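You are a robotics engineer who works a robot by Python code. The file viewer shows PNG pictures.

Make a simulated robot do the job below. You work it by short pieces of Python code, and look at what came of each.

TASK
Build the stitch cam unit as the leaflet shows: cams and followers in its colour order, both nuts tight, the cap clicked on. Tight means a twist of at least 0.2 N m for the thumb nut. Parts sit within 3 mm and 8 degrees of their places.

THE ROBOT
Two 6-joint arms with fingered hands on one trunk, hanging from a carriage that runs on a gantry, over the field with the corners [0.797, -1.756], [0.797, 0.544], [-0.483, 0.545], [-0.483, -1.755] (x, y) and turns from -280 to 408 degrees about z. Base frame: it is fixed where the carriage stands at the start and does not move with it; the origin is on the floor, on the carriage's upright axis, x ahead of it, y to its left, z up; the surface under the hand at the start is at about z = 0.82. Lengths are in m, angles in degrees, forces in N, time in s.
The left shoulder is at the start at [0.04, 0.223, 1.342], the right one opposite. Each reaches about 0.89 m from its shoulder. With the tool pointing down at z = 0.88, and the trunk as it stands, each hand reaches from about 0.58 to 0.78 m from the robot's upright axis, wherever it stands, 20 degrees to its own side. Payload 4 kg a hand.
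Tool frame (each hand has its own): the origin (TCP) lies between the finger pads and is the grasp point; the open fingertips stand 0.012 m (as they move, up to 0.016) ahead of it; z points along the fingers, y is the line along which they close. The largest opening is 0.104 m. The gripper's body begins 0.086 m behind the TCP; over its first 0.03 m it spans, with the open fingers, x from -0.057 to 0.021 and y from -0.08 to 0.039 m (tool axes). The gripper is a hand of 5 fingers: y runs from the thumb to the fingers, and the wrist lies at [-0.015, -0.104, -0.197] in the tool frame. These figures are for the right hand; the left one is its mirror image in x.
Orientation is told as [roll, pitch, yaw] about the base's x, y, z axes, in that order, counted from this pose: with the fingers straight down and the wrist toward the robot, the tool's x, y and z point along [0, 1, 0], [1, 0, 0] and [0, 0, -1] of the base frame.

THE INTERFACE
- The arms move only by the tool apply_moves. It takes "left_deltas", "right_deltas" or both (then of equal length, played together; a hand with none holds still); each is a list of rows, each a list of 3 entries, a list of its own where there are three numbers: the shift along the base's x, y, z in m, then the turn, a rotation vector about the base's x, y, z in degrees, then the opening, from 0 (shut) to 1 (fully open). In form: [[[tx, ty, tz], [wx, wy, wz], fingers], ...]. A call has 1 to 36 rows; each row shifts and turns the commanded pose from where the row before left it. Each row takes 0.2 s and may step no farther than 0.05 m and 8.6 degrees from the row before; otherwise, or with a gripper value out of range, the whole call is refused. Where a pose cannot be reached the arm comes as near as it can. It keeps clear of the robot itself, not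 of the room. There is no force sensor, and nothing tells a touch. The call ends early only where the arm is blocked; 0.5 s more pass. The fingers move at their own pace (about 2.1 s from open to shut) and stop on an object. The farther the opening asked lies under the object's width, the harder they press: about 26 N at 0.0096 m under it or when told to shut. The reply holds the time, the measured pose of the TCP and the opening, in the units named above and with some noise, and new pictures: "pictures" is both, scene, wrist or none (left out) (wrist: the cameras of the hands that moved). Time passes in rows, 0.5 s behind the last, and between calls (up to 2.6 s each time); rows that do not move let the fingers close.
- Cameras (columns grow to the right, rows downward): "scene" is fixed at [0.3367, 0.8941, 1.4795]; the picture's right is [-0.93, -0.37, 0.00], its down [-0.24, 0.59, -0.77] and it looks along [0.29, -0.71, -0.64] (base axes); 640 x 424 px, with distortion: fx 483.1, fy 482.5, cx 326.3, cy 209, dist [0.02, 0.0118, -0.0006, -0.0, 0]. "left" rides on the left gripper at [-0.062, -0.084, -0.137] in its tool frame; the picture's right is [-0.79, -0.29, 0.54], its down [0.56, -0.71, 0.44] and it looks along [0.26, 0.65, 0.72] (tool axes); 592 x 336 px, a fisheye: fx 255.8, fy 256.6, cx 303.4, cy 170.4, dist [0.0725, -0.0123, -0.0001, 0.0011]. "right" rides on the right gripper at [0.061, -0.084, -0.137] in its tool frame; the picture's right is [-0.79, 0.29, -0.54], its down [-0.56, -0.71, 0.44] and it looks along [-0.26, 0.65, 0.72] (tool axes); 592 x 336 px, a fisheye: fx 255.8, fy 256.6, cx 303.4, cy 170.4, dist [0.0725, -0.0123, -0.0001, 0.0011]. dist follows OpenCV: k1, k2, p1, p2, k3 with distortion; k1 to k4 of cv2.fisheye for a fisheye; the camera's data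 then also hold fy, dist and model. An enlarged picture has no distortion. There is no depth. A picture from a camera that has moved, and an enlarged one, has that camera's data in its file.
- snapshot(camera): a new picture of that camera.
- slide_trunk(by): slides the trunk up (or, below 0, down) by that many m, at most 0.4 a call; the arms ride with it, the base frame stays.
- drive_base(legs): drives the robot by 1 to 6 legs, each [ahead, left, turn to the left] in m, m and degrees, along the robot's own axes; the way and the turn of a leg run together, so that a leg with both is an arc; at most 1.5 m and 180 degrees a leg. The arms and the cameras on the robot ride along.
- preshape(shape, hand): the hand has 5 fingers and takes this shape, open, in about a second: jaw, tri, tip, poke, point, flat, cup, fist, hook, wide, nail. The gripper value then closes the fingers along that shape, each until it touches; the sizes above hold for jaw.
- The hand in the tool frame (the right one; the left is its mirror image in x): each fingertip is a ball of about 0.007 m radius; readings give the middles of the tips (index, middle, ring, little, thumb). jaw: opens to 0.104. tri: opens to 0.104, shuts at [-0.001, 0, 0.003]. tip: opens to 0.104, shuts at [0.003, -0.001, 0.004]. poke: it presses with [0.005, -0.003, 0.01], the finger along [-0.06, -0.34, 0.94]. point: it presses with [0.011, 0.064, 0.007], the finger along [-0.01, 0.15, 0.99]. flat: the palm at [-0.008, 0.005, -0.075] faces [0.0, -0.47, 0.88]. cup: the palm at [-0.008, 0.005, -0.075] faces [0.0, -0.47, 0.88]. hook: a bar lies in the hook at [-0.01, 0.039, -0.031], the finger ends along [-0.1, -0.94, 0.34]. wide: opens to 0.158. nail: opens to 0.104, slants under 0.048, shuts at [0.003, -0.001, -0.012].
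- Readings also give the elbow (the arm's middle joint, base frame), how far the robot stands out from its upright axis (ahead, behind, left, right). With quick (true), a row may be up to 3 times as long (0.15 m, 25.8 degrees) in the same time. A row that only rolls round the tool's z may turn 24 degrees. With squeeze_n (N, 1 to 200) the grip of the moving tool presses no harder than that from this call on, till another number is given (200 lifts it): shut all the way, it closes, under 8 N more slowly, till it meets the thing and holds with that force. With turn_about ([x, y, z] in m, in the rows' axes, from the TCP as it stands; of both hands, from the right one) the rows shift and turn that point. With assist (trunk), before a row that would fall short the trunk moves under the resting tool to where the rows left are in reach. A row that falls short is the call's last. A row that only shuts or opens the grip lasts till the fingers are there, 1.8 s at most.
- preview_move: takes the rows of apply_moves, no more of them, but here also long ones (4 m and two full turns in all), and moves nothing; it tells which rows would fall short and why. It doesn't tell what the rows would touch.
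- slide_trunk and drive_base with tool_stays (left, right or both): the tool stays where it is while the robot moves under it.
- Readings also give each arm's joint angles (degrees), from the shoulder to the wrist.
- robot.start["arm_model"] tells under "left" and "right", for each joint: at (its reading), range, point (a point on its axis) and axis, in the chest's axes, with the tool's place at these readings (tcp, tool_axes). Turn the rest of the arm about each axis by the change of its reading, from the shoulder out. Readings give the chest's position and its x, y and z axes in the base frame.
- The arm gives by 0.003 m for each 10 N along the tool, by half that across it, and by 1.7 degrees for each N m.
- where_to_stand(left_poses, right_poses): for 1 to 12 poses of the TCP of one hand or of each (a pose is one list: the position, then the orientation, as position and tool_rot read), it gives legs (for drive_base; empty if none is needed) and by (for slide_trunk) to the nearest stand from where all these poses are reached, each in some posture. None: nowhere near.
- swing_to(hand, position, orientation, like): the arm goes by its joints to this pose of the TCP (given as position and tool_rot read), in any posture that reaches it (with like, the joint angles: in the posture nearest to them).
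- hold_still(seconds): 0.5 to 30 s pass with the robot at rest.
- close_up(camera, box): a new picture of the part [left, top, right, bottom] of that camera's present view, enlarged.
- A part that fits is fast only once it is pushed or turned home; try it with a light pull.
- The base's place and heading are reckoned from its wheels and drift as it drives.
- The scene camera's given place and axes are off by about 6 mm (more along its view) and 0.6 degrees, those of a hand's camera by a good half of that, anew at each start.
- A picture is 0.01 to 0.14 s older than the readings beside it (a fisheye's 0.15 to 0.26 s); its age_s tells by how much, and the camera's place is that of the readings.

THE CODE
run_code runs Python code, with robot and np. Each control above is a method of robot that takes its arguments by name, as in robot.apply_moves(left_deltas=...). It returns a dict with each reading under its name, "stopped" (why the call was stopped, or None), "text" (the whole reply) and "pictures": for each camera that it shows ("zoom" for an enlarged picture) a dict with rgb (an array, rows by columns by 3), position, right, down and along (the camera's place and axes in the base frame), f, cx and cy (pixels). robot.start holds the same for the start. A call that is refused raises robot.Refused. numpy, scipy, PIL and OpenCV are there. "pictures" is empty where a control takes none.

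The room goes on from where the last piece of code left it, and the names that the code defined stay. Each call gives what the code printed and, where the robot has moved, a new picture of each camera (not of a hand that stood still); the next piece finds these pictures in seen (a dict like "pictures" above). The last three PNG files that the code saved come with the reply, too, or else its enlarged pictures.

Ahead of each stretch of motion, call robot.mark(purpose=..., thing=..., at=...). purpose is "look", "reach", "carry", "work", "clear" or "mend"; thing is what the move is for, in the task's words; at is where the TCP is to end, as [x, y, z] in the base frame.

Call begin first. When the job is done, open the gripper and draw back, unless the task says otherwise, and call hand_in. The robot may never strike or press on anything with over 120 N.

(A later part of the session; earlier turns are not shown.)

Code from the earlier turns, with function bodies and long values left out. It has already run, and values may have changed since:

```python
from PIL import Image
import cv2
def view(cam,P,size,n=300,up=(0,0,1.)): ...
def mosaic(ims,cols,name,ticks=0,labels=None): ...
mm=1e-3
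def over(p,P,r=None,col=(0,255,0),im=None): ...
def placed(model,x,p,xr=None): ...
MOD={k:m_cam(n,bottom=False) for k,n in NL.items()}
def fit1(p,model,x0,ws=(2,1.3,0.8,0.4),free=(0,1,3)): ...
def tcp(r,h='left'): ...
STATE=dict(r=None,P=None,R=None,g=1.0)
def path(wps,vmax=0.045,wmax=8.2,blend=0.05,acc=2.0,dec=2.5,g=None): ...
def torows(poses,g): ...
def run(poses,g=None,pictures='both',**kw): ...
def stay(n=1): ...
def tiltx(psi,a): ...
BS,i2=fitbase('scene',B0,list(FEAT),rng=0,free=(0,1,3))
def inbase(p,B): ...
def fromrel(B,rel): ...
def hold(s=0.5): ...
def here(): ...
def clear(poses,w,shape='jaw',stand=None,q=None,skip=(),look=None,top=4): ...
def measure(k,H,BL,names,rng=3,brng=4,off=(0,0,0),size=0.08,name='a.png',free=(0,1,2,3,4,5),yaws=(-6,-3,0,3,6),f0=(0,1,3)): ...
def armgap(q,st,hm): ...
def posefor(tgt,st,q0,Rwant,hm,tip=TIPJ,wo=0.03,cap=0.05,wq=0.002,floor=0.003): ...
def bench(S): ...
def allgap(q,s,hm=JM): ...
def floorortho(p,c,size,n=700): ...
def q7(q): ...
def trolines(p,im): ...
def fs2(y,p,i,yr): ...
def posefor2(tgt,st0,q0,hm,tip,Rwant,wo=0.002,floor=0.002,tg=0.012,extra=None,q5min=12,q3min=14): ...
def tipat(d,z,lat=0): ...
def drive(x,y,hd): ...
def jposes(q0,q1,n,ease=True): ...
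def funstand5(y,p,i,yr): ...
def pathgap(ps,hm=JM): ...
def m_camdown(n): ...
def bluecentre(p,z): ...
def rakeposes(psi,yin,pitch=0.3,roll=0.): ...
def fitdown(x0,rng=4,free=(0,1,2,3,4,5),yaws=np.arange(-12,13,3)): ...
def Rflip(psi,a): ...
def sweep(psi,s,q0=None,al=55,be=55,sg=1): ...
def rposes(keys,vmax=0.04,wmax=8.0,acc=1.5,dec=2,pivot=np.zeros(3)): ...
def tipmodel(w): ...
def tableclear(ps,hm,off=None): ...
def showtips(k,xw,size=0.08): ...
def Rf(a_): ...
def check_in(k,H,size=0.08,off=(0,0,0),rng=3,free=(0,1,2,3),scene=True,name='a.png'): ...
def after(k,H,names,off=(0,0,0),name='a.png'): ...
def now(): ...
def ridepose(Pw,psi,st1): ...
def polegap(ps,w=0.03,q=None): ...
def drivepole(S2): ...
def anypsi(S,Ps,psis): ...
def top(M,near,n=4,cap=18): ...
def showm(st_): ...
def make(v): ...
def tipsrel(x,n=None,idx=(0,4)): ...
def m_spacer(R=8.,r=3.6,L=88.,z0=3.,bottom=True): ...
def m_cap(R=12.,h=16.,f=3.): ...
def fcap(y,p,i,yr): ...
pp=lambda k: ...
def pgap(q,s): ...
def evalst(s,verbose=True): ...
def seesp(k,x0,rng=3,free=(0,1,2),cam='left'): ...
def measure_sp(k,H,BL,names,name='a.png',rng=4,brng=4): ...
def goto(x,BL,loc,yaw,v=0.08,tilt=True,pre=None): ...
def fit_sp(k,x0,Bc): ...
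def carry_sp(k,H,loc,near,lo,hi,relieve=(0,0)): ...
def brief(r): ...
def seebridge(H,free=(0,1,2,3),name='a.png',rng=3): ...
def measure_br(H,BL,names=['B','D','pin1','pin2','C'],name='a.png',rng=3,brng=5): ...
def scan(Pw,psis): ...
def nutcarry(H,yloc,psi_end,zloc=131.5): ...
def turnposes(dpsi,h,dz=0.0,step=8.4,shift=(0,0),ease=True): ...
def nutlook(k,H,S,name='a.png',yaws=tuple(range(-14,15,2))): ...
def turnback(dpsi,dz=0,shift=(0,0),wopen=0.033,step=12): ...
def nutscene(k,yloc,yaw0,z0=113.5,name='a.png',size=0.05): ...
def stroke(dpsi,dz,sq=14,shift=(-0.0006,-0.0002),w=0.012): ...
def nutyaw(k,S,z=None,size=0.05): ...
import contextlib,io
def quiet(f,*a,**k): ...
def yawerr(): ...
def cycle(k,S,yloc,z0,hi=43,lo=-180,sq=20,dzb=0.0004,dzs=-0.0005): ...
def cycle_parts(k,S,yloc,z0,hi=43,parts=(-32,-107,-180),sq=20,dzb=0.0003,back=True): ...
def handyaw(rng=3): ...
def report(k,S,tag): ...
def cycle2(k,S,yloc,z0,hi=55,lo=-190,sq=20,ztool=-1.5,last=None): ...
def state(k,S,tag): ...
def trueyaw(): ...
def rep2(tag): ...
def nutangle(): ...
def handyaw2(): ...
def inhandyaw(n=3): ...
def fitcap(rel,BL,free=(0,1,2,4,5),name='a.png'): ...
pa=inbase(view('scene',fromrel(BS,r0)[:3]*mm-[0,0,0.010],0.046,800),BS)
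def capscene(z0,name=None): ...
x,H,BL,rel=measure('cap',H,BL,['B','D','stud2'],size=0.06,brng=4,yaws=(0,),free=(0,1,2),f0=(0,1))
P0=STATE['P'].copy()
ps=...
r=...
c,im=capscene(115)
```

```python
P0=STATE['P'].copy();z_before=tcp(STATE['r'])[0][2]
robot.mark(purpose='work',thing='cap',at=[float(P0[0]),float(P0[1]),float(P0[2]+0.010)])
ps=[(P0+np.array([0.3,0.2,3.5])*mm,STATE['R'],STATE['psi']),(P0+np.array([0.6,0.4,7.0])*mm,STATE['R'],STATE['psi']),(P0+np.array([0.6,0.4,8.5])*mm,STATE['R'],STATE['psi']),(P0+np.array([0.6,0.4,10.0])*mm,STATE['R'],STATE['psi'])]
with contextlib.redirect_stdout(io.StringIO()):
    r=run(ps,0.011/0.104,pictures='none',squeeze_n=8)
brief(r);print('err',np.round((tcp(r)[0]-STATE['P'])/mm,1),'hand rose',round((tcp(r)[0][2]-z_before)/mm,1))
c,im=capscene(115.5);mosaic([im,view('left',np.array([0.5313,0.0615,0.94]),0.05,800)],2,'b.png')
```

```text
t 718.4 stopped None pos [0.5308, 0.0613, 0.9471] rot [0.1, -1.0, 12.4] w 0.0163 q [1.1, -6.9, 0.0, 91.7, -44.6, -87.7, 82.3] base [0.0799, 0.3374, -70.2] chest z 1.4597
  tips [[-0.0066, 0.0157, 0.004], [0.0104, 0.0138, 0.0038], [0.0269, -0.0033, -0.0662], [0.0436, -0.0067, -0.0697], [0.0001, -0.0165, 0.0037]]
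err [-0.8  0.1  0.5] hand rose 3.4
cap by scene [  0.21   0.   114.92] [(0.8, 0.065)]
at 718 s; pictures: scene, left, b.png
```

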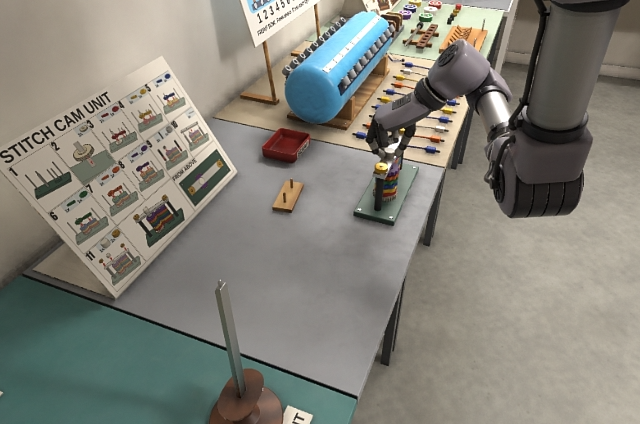

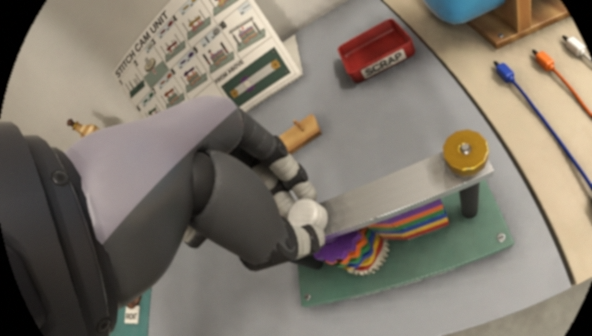

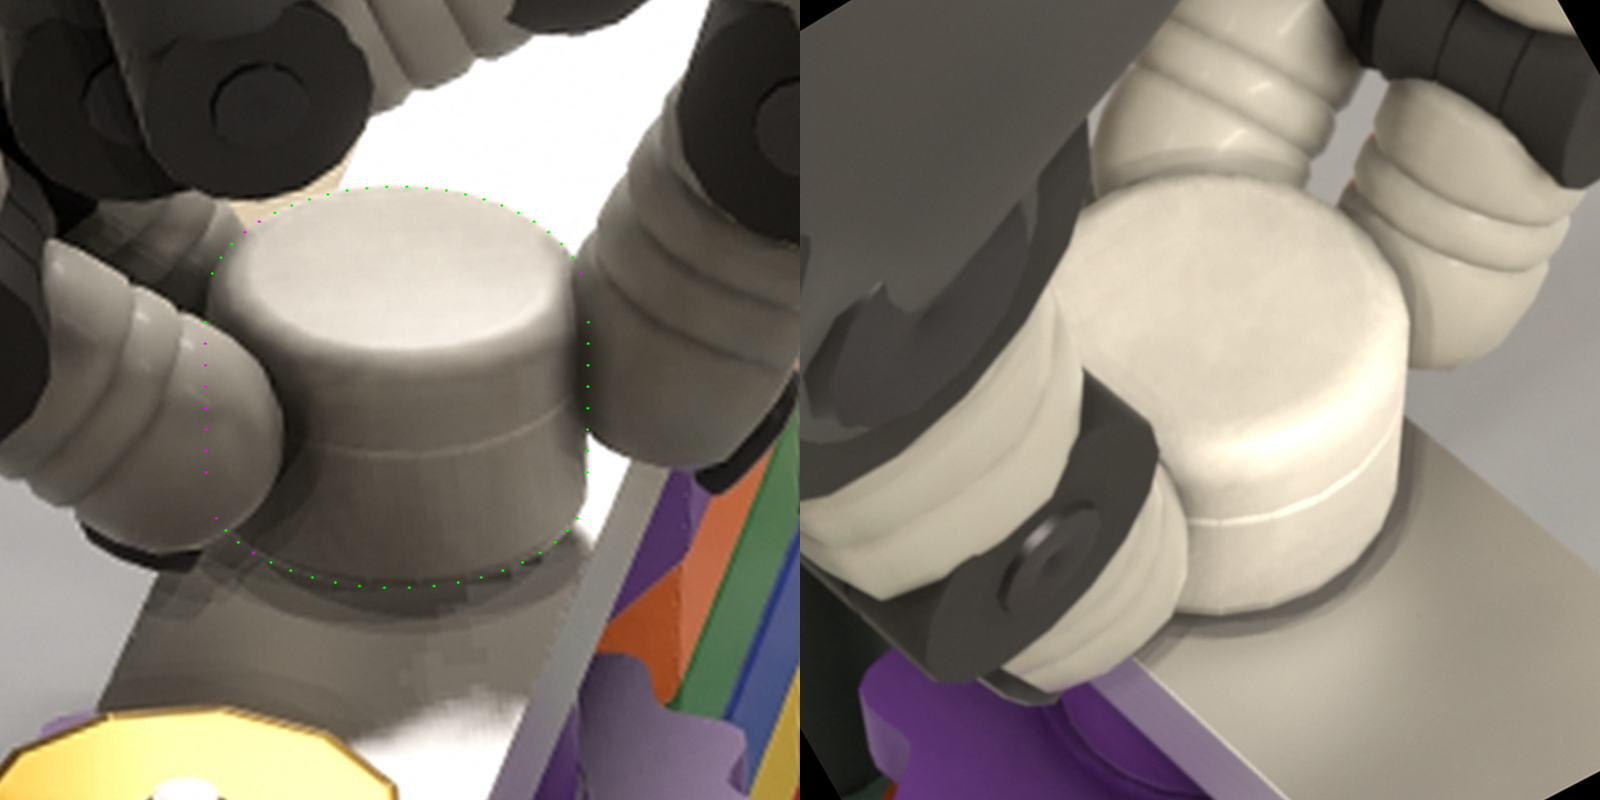

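```python
P0=STATE['P'].copy();z_before=tcp(STATE['r'])[0][2]
robot.mark(purpose='work',thing='cap',at=[float(P0[0]),float(P0[1]),float(P0[2]+0.003)])
ps=[(P0+np.array([0,0,1.5])*mm,STATE['R'],STATE['psi']),(P0+np.array([0,0,3.0])*mm,STATE['R'],STATE['psi'])]
with contextlib.redirect_stdout(io.StringIO()):
    r=run(ps,pictures='none')
brief(r);print('err',np.round((tcp(r)[0]-STATE['P'])/mm,1),'hand rose',round((tcp(r)[0][2]-z_before)/mm,1))
c,im=capscene(115.5);mosaic([im,view('left',np.array([0.5313,0.0615,0.94]),0.05,800)],2,'b.png')
```

```text
t 719.1 stopped None pos [0.5317, 0.0609, 0.9477] rot [0.2, -0.9, 12.4] w 0.0171 q [1.3, -6.9, 0.0, 91.8, -44.5, -87.9, 82.1] base [0.0799, 0.3374, -70.2] chest z 1.4597
  tips [[-0.0066, 0.0157, 0.004], [0.0098, 0.0146, 0.0038], [0.0269, -0.0033, -0.0662], [0.0436, -0.0067, -0.0697], [0.0004, -0.0166, 0.0027]]
err [ 0.1 -0.3 -1.9] hand rose 0.6
cap by scene [  0.19   0.   114.89] [(0.73, 0.064)]
at 719 s; pictures: scene, b.png
```

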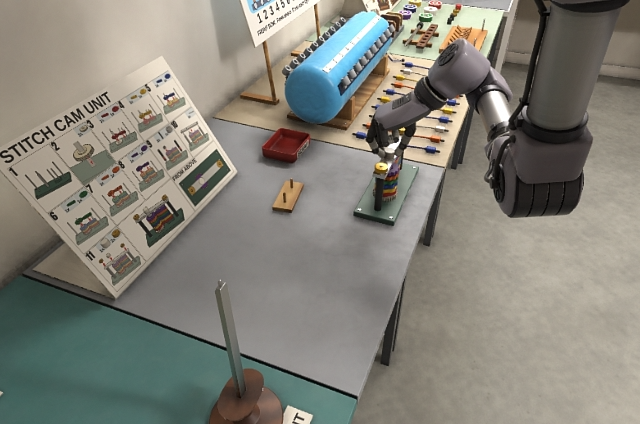

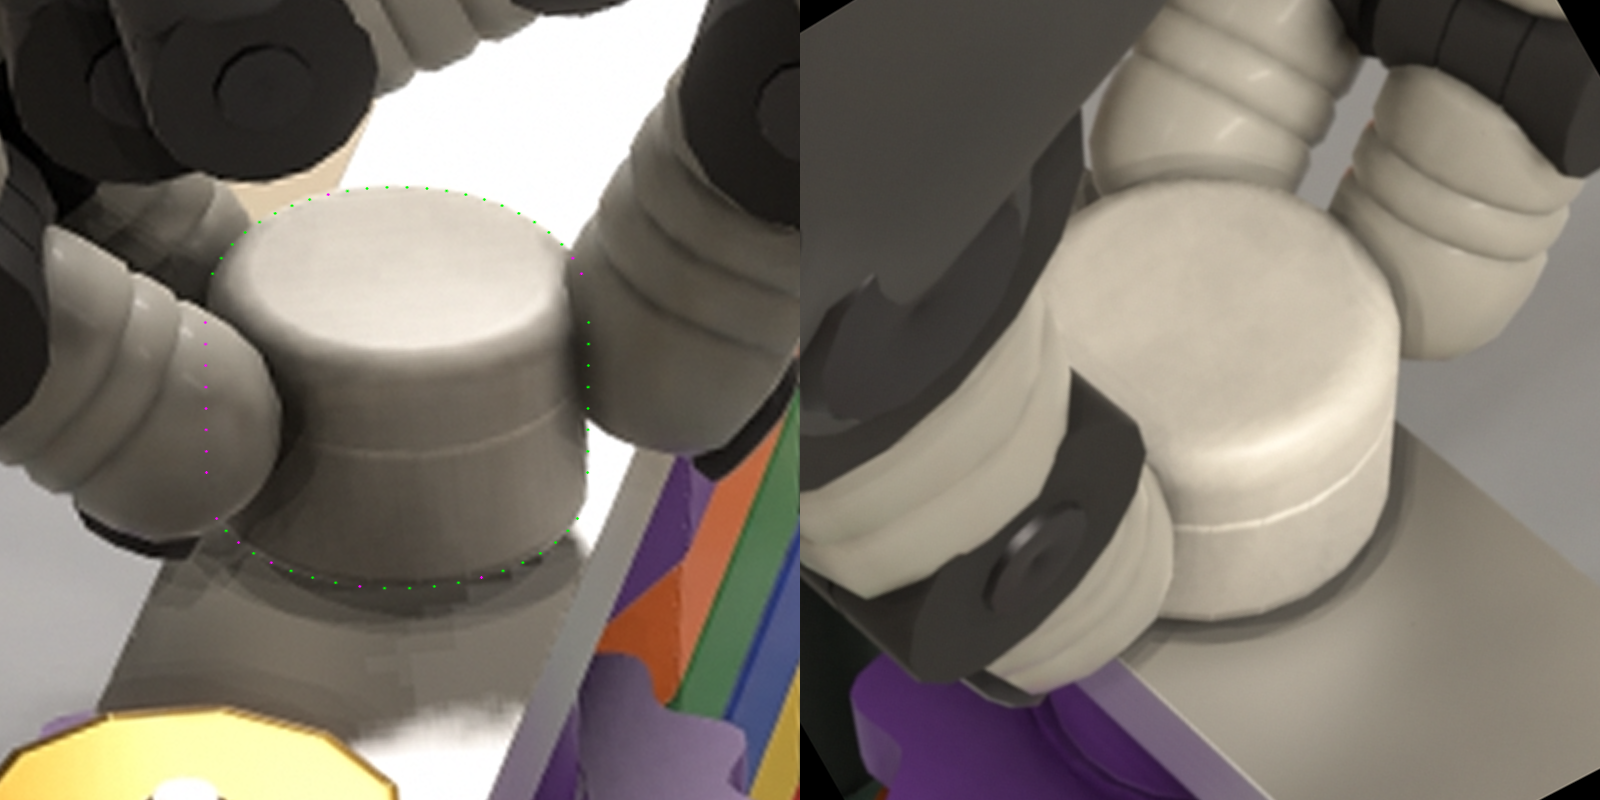

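```python
im=pa['rgb'].copy()
th=np.linspace(0,2*np.pi,40)
for z_,r_,col in ((97.1,3.7,(0,255,255)),(99.0,3.0,(0,255,0)),(108,1.0,(255,0,0))):
    im=over(pa,np.c_[r_*np.cos(th),r_*np.sin(th),np.full(40,z_)]*mm,None,col,im)
Image.fromarray(cv2.resize(im[560:800,260:500],(800,800),interpolation=cv2.INTER_CUBIC)).save('a.png')
P0=STATE['P'].copy()
wps=[(P0+[0,0,0.04],STATE['psi'],0.6,here()),(np.array([0.53,0.20,1.05]),0,1,np.zeros(3))]
ps=path(wps,blend=0.025);clear(ps,0.05,'tri');polegap(ps)
print(robot.preview_move(left_deltas=torows(ps,0.5))['text'].split('left fingertips')[0])
```

```text
rows 7 margin 12@6 dq 10 err 0.0000 q [-21.   4. 132. -31. -98.  64.] | thumb-shaft 23@0, fingers-shaft 23@0, fingers-stud1 39@0, fingers-tube1 45@0
pole 227 ('elbow', 6)
every row is in reach
at 719 s; pictures: scene, a.png
```

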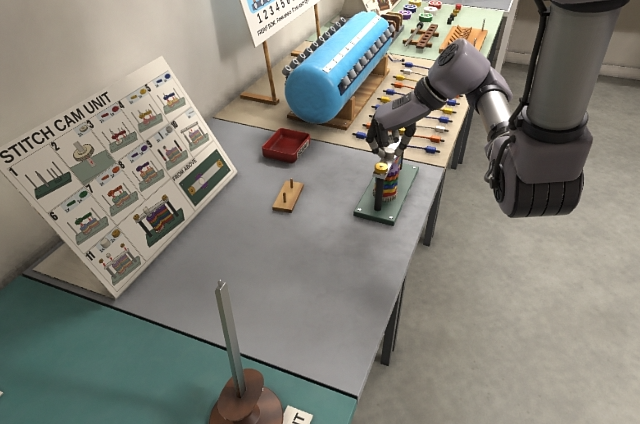

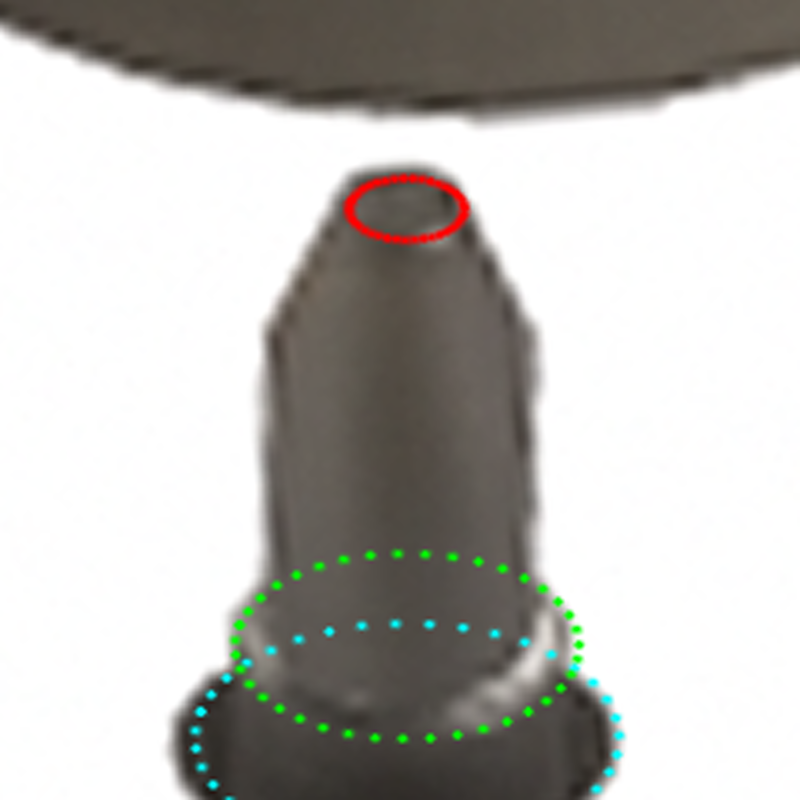

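```python
P0=STATE['P'].copy()
wps=[(P0+[0,0,0.04],STATE['psi'],0.6,here()),(np.array([0.565,0.085,1.07]),10,1,tiltx(10,-1.0))]
ps=path(wps,blend=0.025);clear(ps,0.06,'tri')
t=robot.preview_move(left_deltas=torows(ps,0.5))['text'].split('left fingertips')[0];print(t)
if t.startswith('every row'):
    robot.mark(purpose='clear',thing='cap',at=[float(v) for v in ps[-1][0]])
    quiet(run,stay(1),0.034/0.104,pictures='none')
    r=run(ps+[ps[-1]]*3,[0.04/0.104]*2+[1.0]*(len(ps)+1),pictures='none');hold()
    c,im=capscene(115)
    r1,i1=nutscene('nut1',56.2,0,z0=110.1);r2,i2=nutscene('nut2',-109.6,0,z0=110.1);print(r1[3]%30,r2[3]%30)
    mosaic([view('scene',np.array([0.5313,0.04,0.885]),0.21,900),view('left',np.array([0.5313,0.03,0.89]),0.22,900)],2,'a.png')
```

```text
rows 6 margin 10@5 dq 6 err 0.0000 q [   5.   -0.  112.  -39. -105.   66.] | fingers-shaft 27@0, thumb-shaft 27@0, fingers-stud1 42@0, fingers-tube1 47@0
every row is in reach

t 722.6 stopped None pos [0.5648, 0.0876, 1.0695] rot [-0.2, -0.8, 10.2] w 0.0983 q [4.2, -0.4, 0.0, 112.4, -39.2, -105.0, 66.1] base [0.0799, 0.3374, -70.2] chest z 1.4598
  tips [[-0.0112, 0.0573, 0.0041], [0.01, 0.059, 0.0048], [0.0255, -0.0078, -0.0557], [0.0424, -0.0099, -0.0624], [-0.0002, -0.0598, 0.0016]]
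  err mm [-0.2  2.6 -0.5] deg [-0.23  0.16  0.2 ]
t 723.1 stopped None pos [0.5649, 0.0875, 1.0694] rot [-0.2, -0.8, 10.2] w 0.0983 q [4.2, -0.4, 0.0, 112.4, -39.2, -105.0, 66.1] base [0.0799, 0.3374, -70.2] chest z 1.4598
  tips [[-0.0112, 0.0573, 0.0041], [0.01, 0.059, 0.0048], [0.0255, -0.0078, -0.0557], [0.0424, -0.0099, -0.0624], [-0.0002, -0.0598, 0.0016]]
  err mm [-0.1  2.5 -0.6]
cap by scene [  0.21   0.   114.97] [(0.93, 0.051)]
scene [ -0.14  56.2  110.2    3.79   0.     0.  ] [(0.87, 0.087)]
scene [  -0.01 -109.6   110.21   -3.22    0.      0.  ] [(0.88, 0.074)]
3.7944978024006257 26.776000507273082
at 723 s; pictures: scene, left, a.png
```

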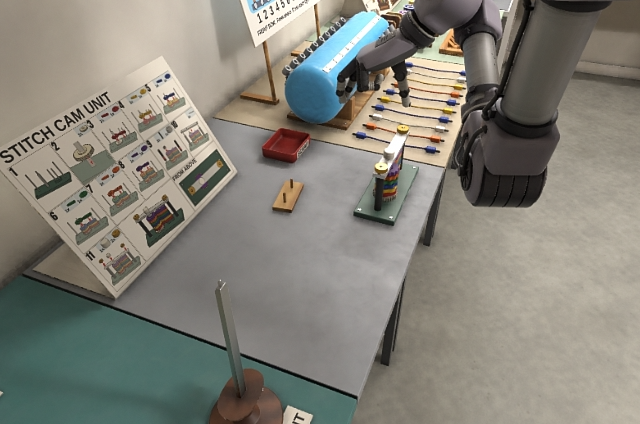

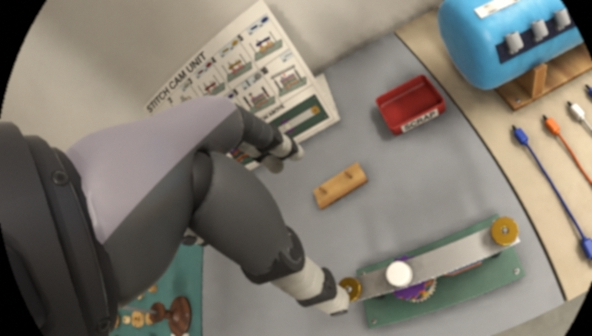

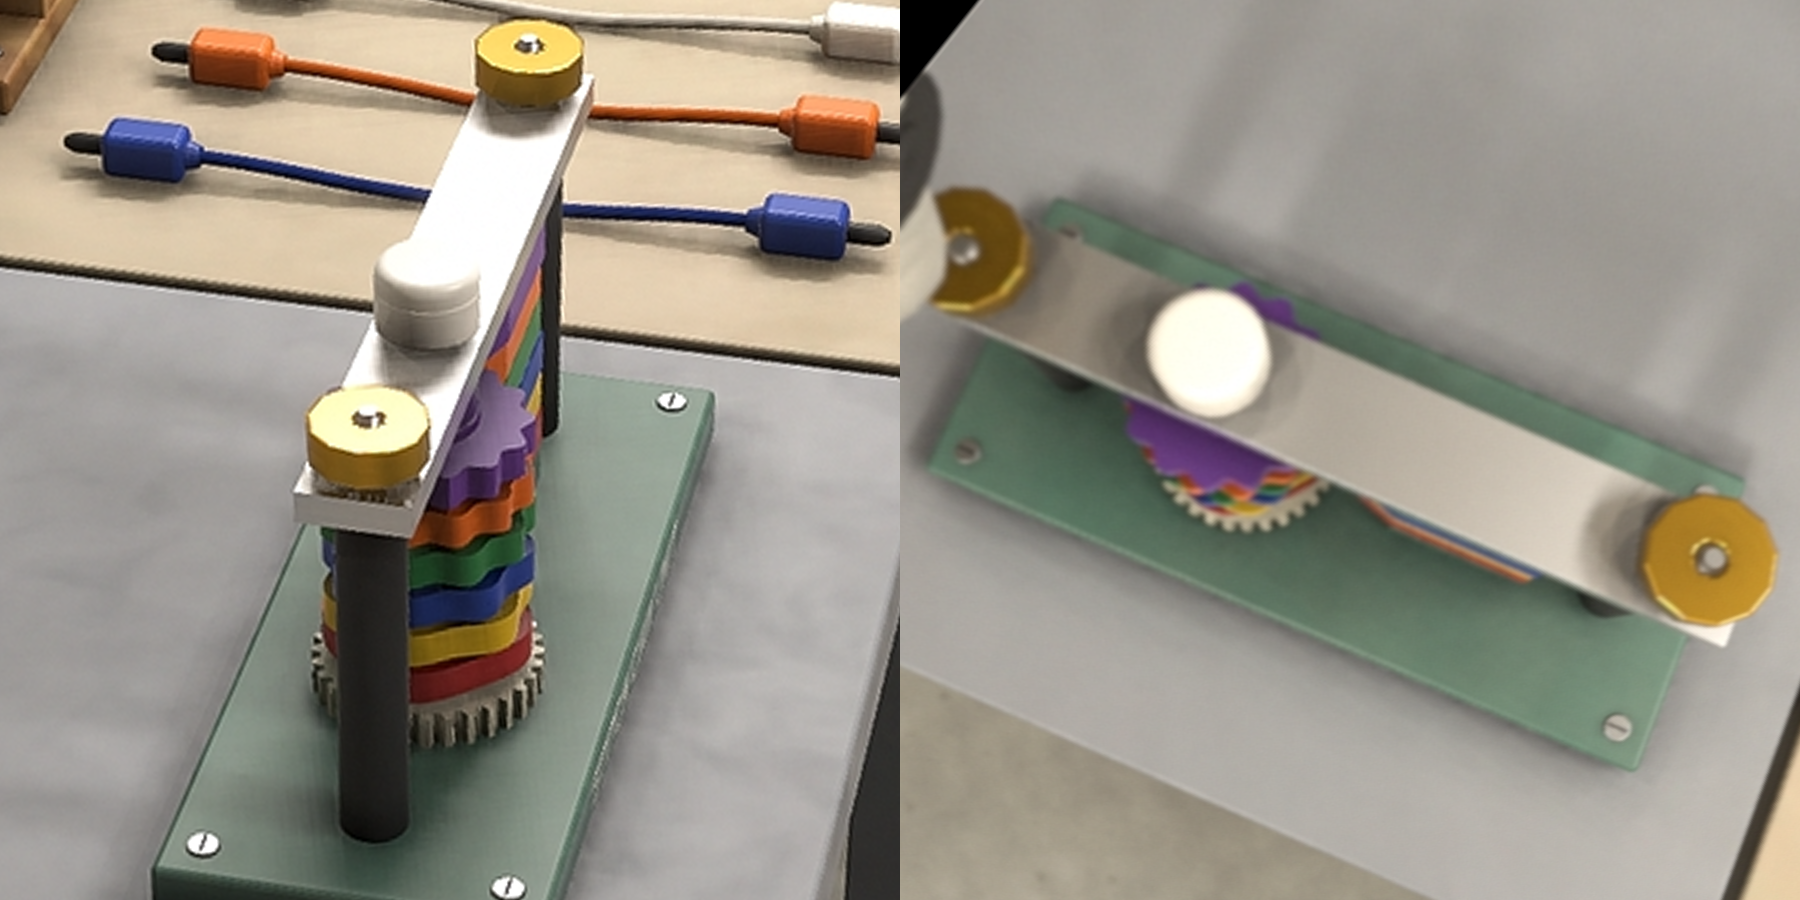

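```python
now=robot.snapshot(camera='scene')['pictures']['scene']['rgb'];st0=robot.start['pictures']['scene']['rgb']
Image.fromarray(np.hstack([st0,now])).resize((1920,636),Image.LANCZOS).save('a.png')
z1=robot.close_up(camera='scene',box=[128,190,192,254])['pictures']['zoom']['rgb']
z2=robot.close_up(camera='scene',box=[335,118,445,228])['pictures']['zoom']['rgb']
Image.fromarray(np.hstack([cv2.resize(z1,(700,700)),cv2.resize(z2,(700,700))])).save('b.png')
```

```text
at 723 s; pictures: a.png, b.png
```

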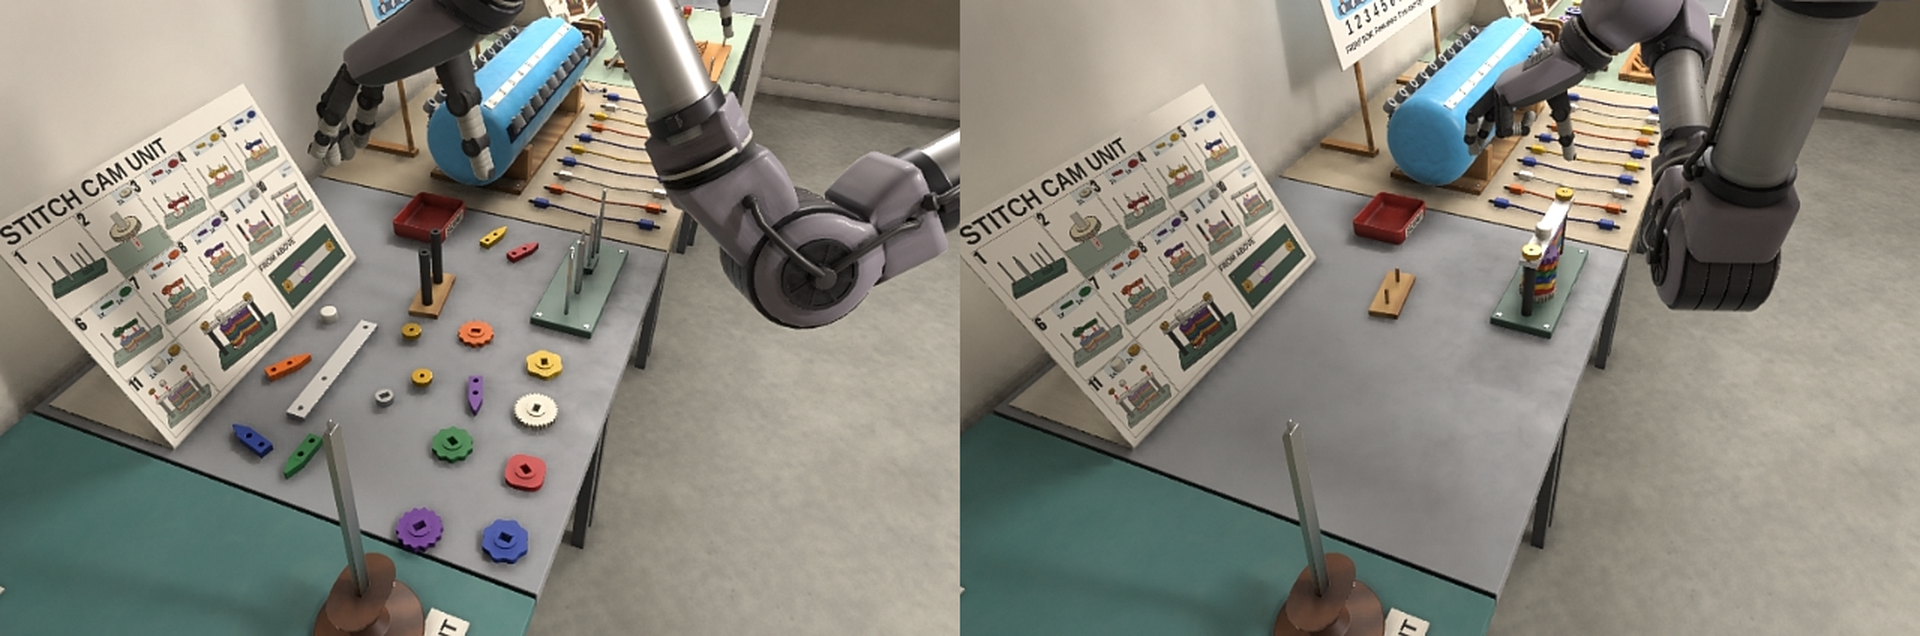

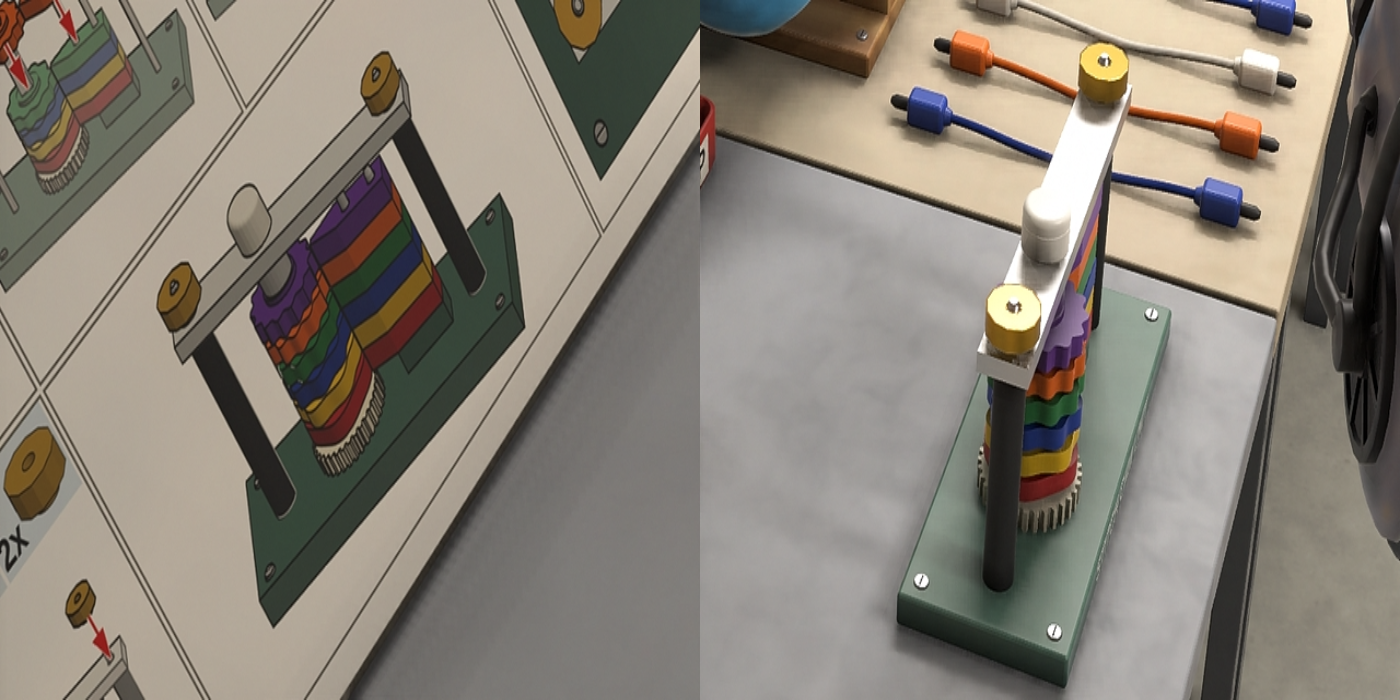

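Request:
hand_in()

```text
Handed in.
```

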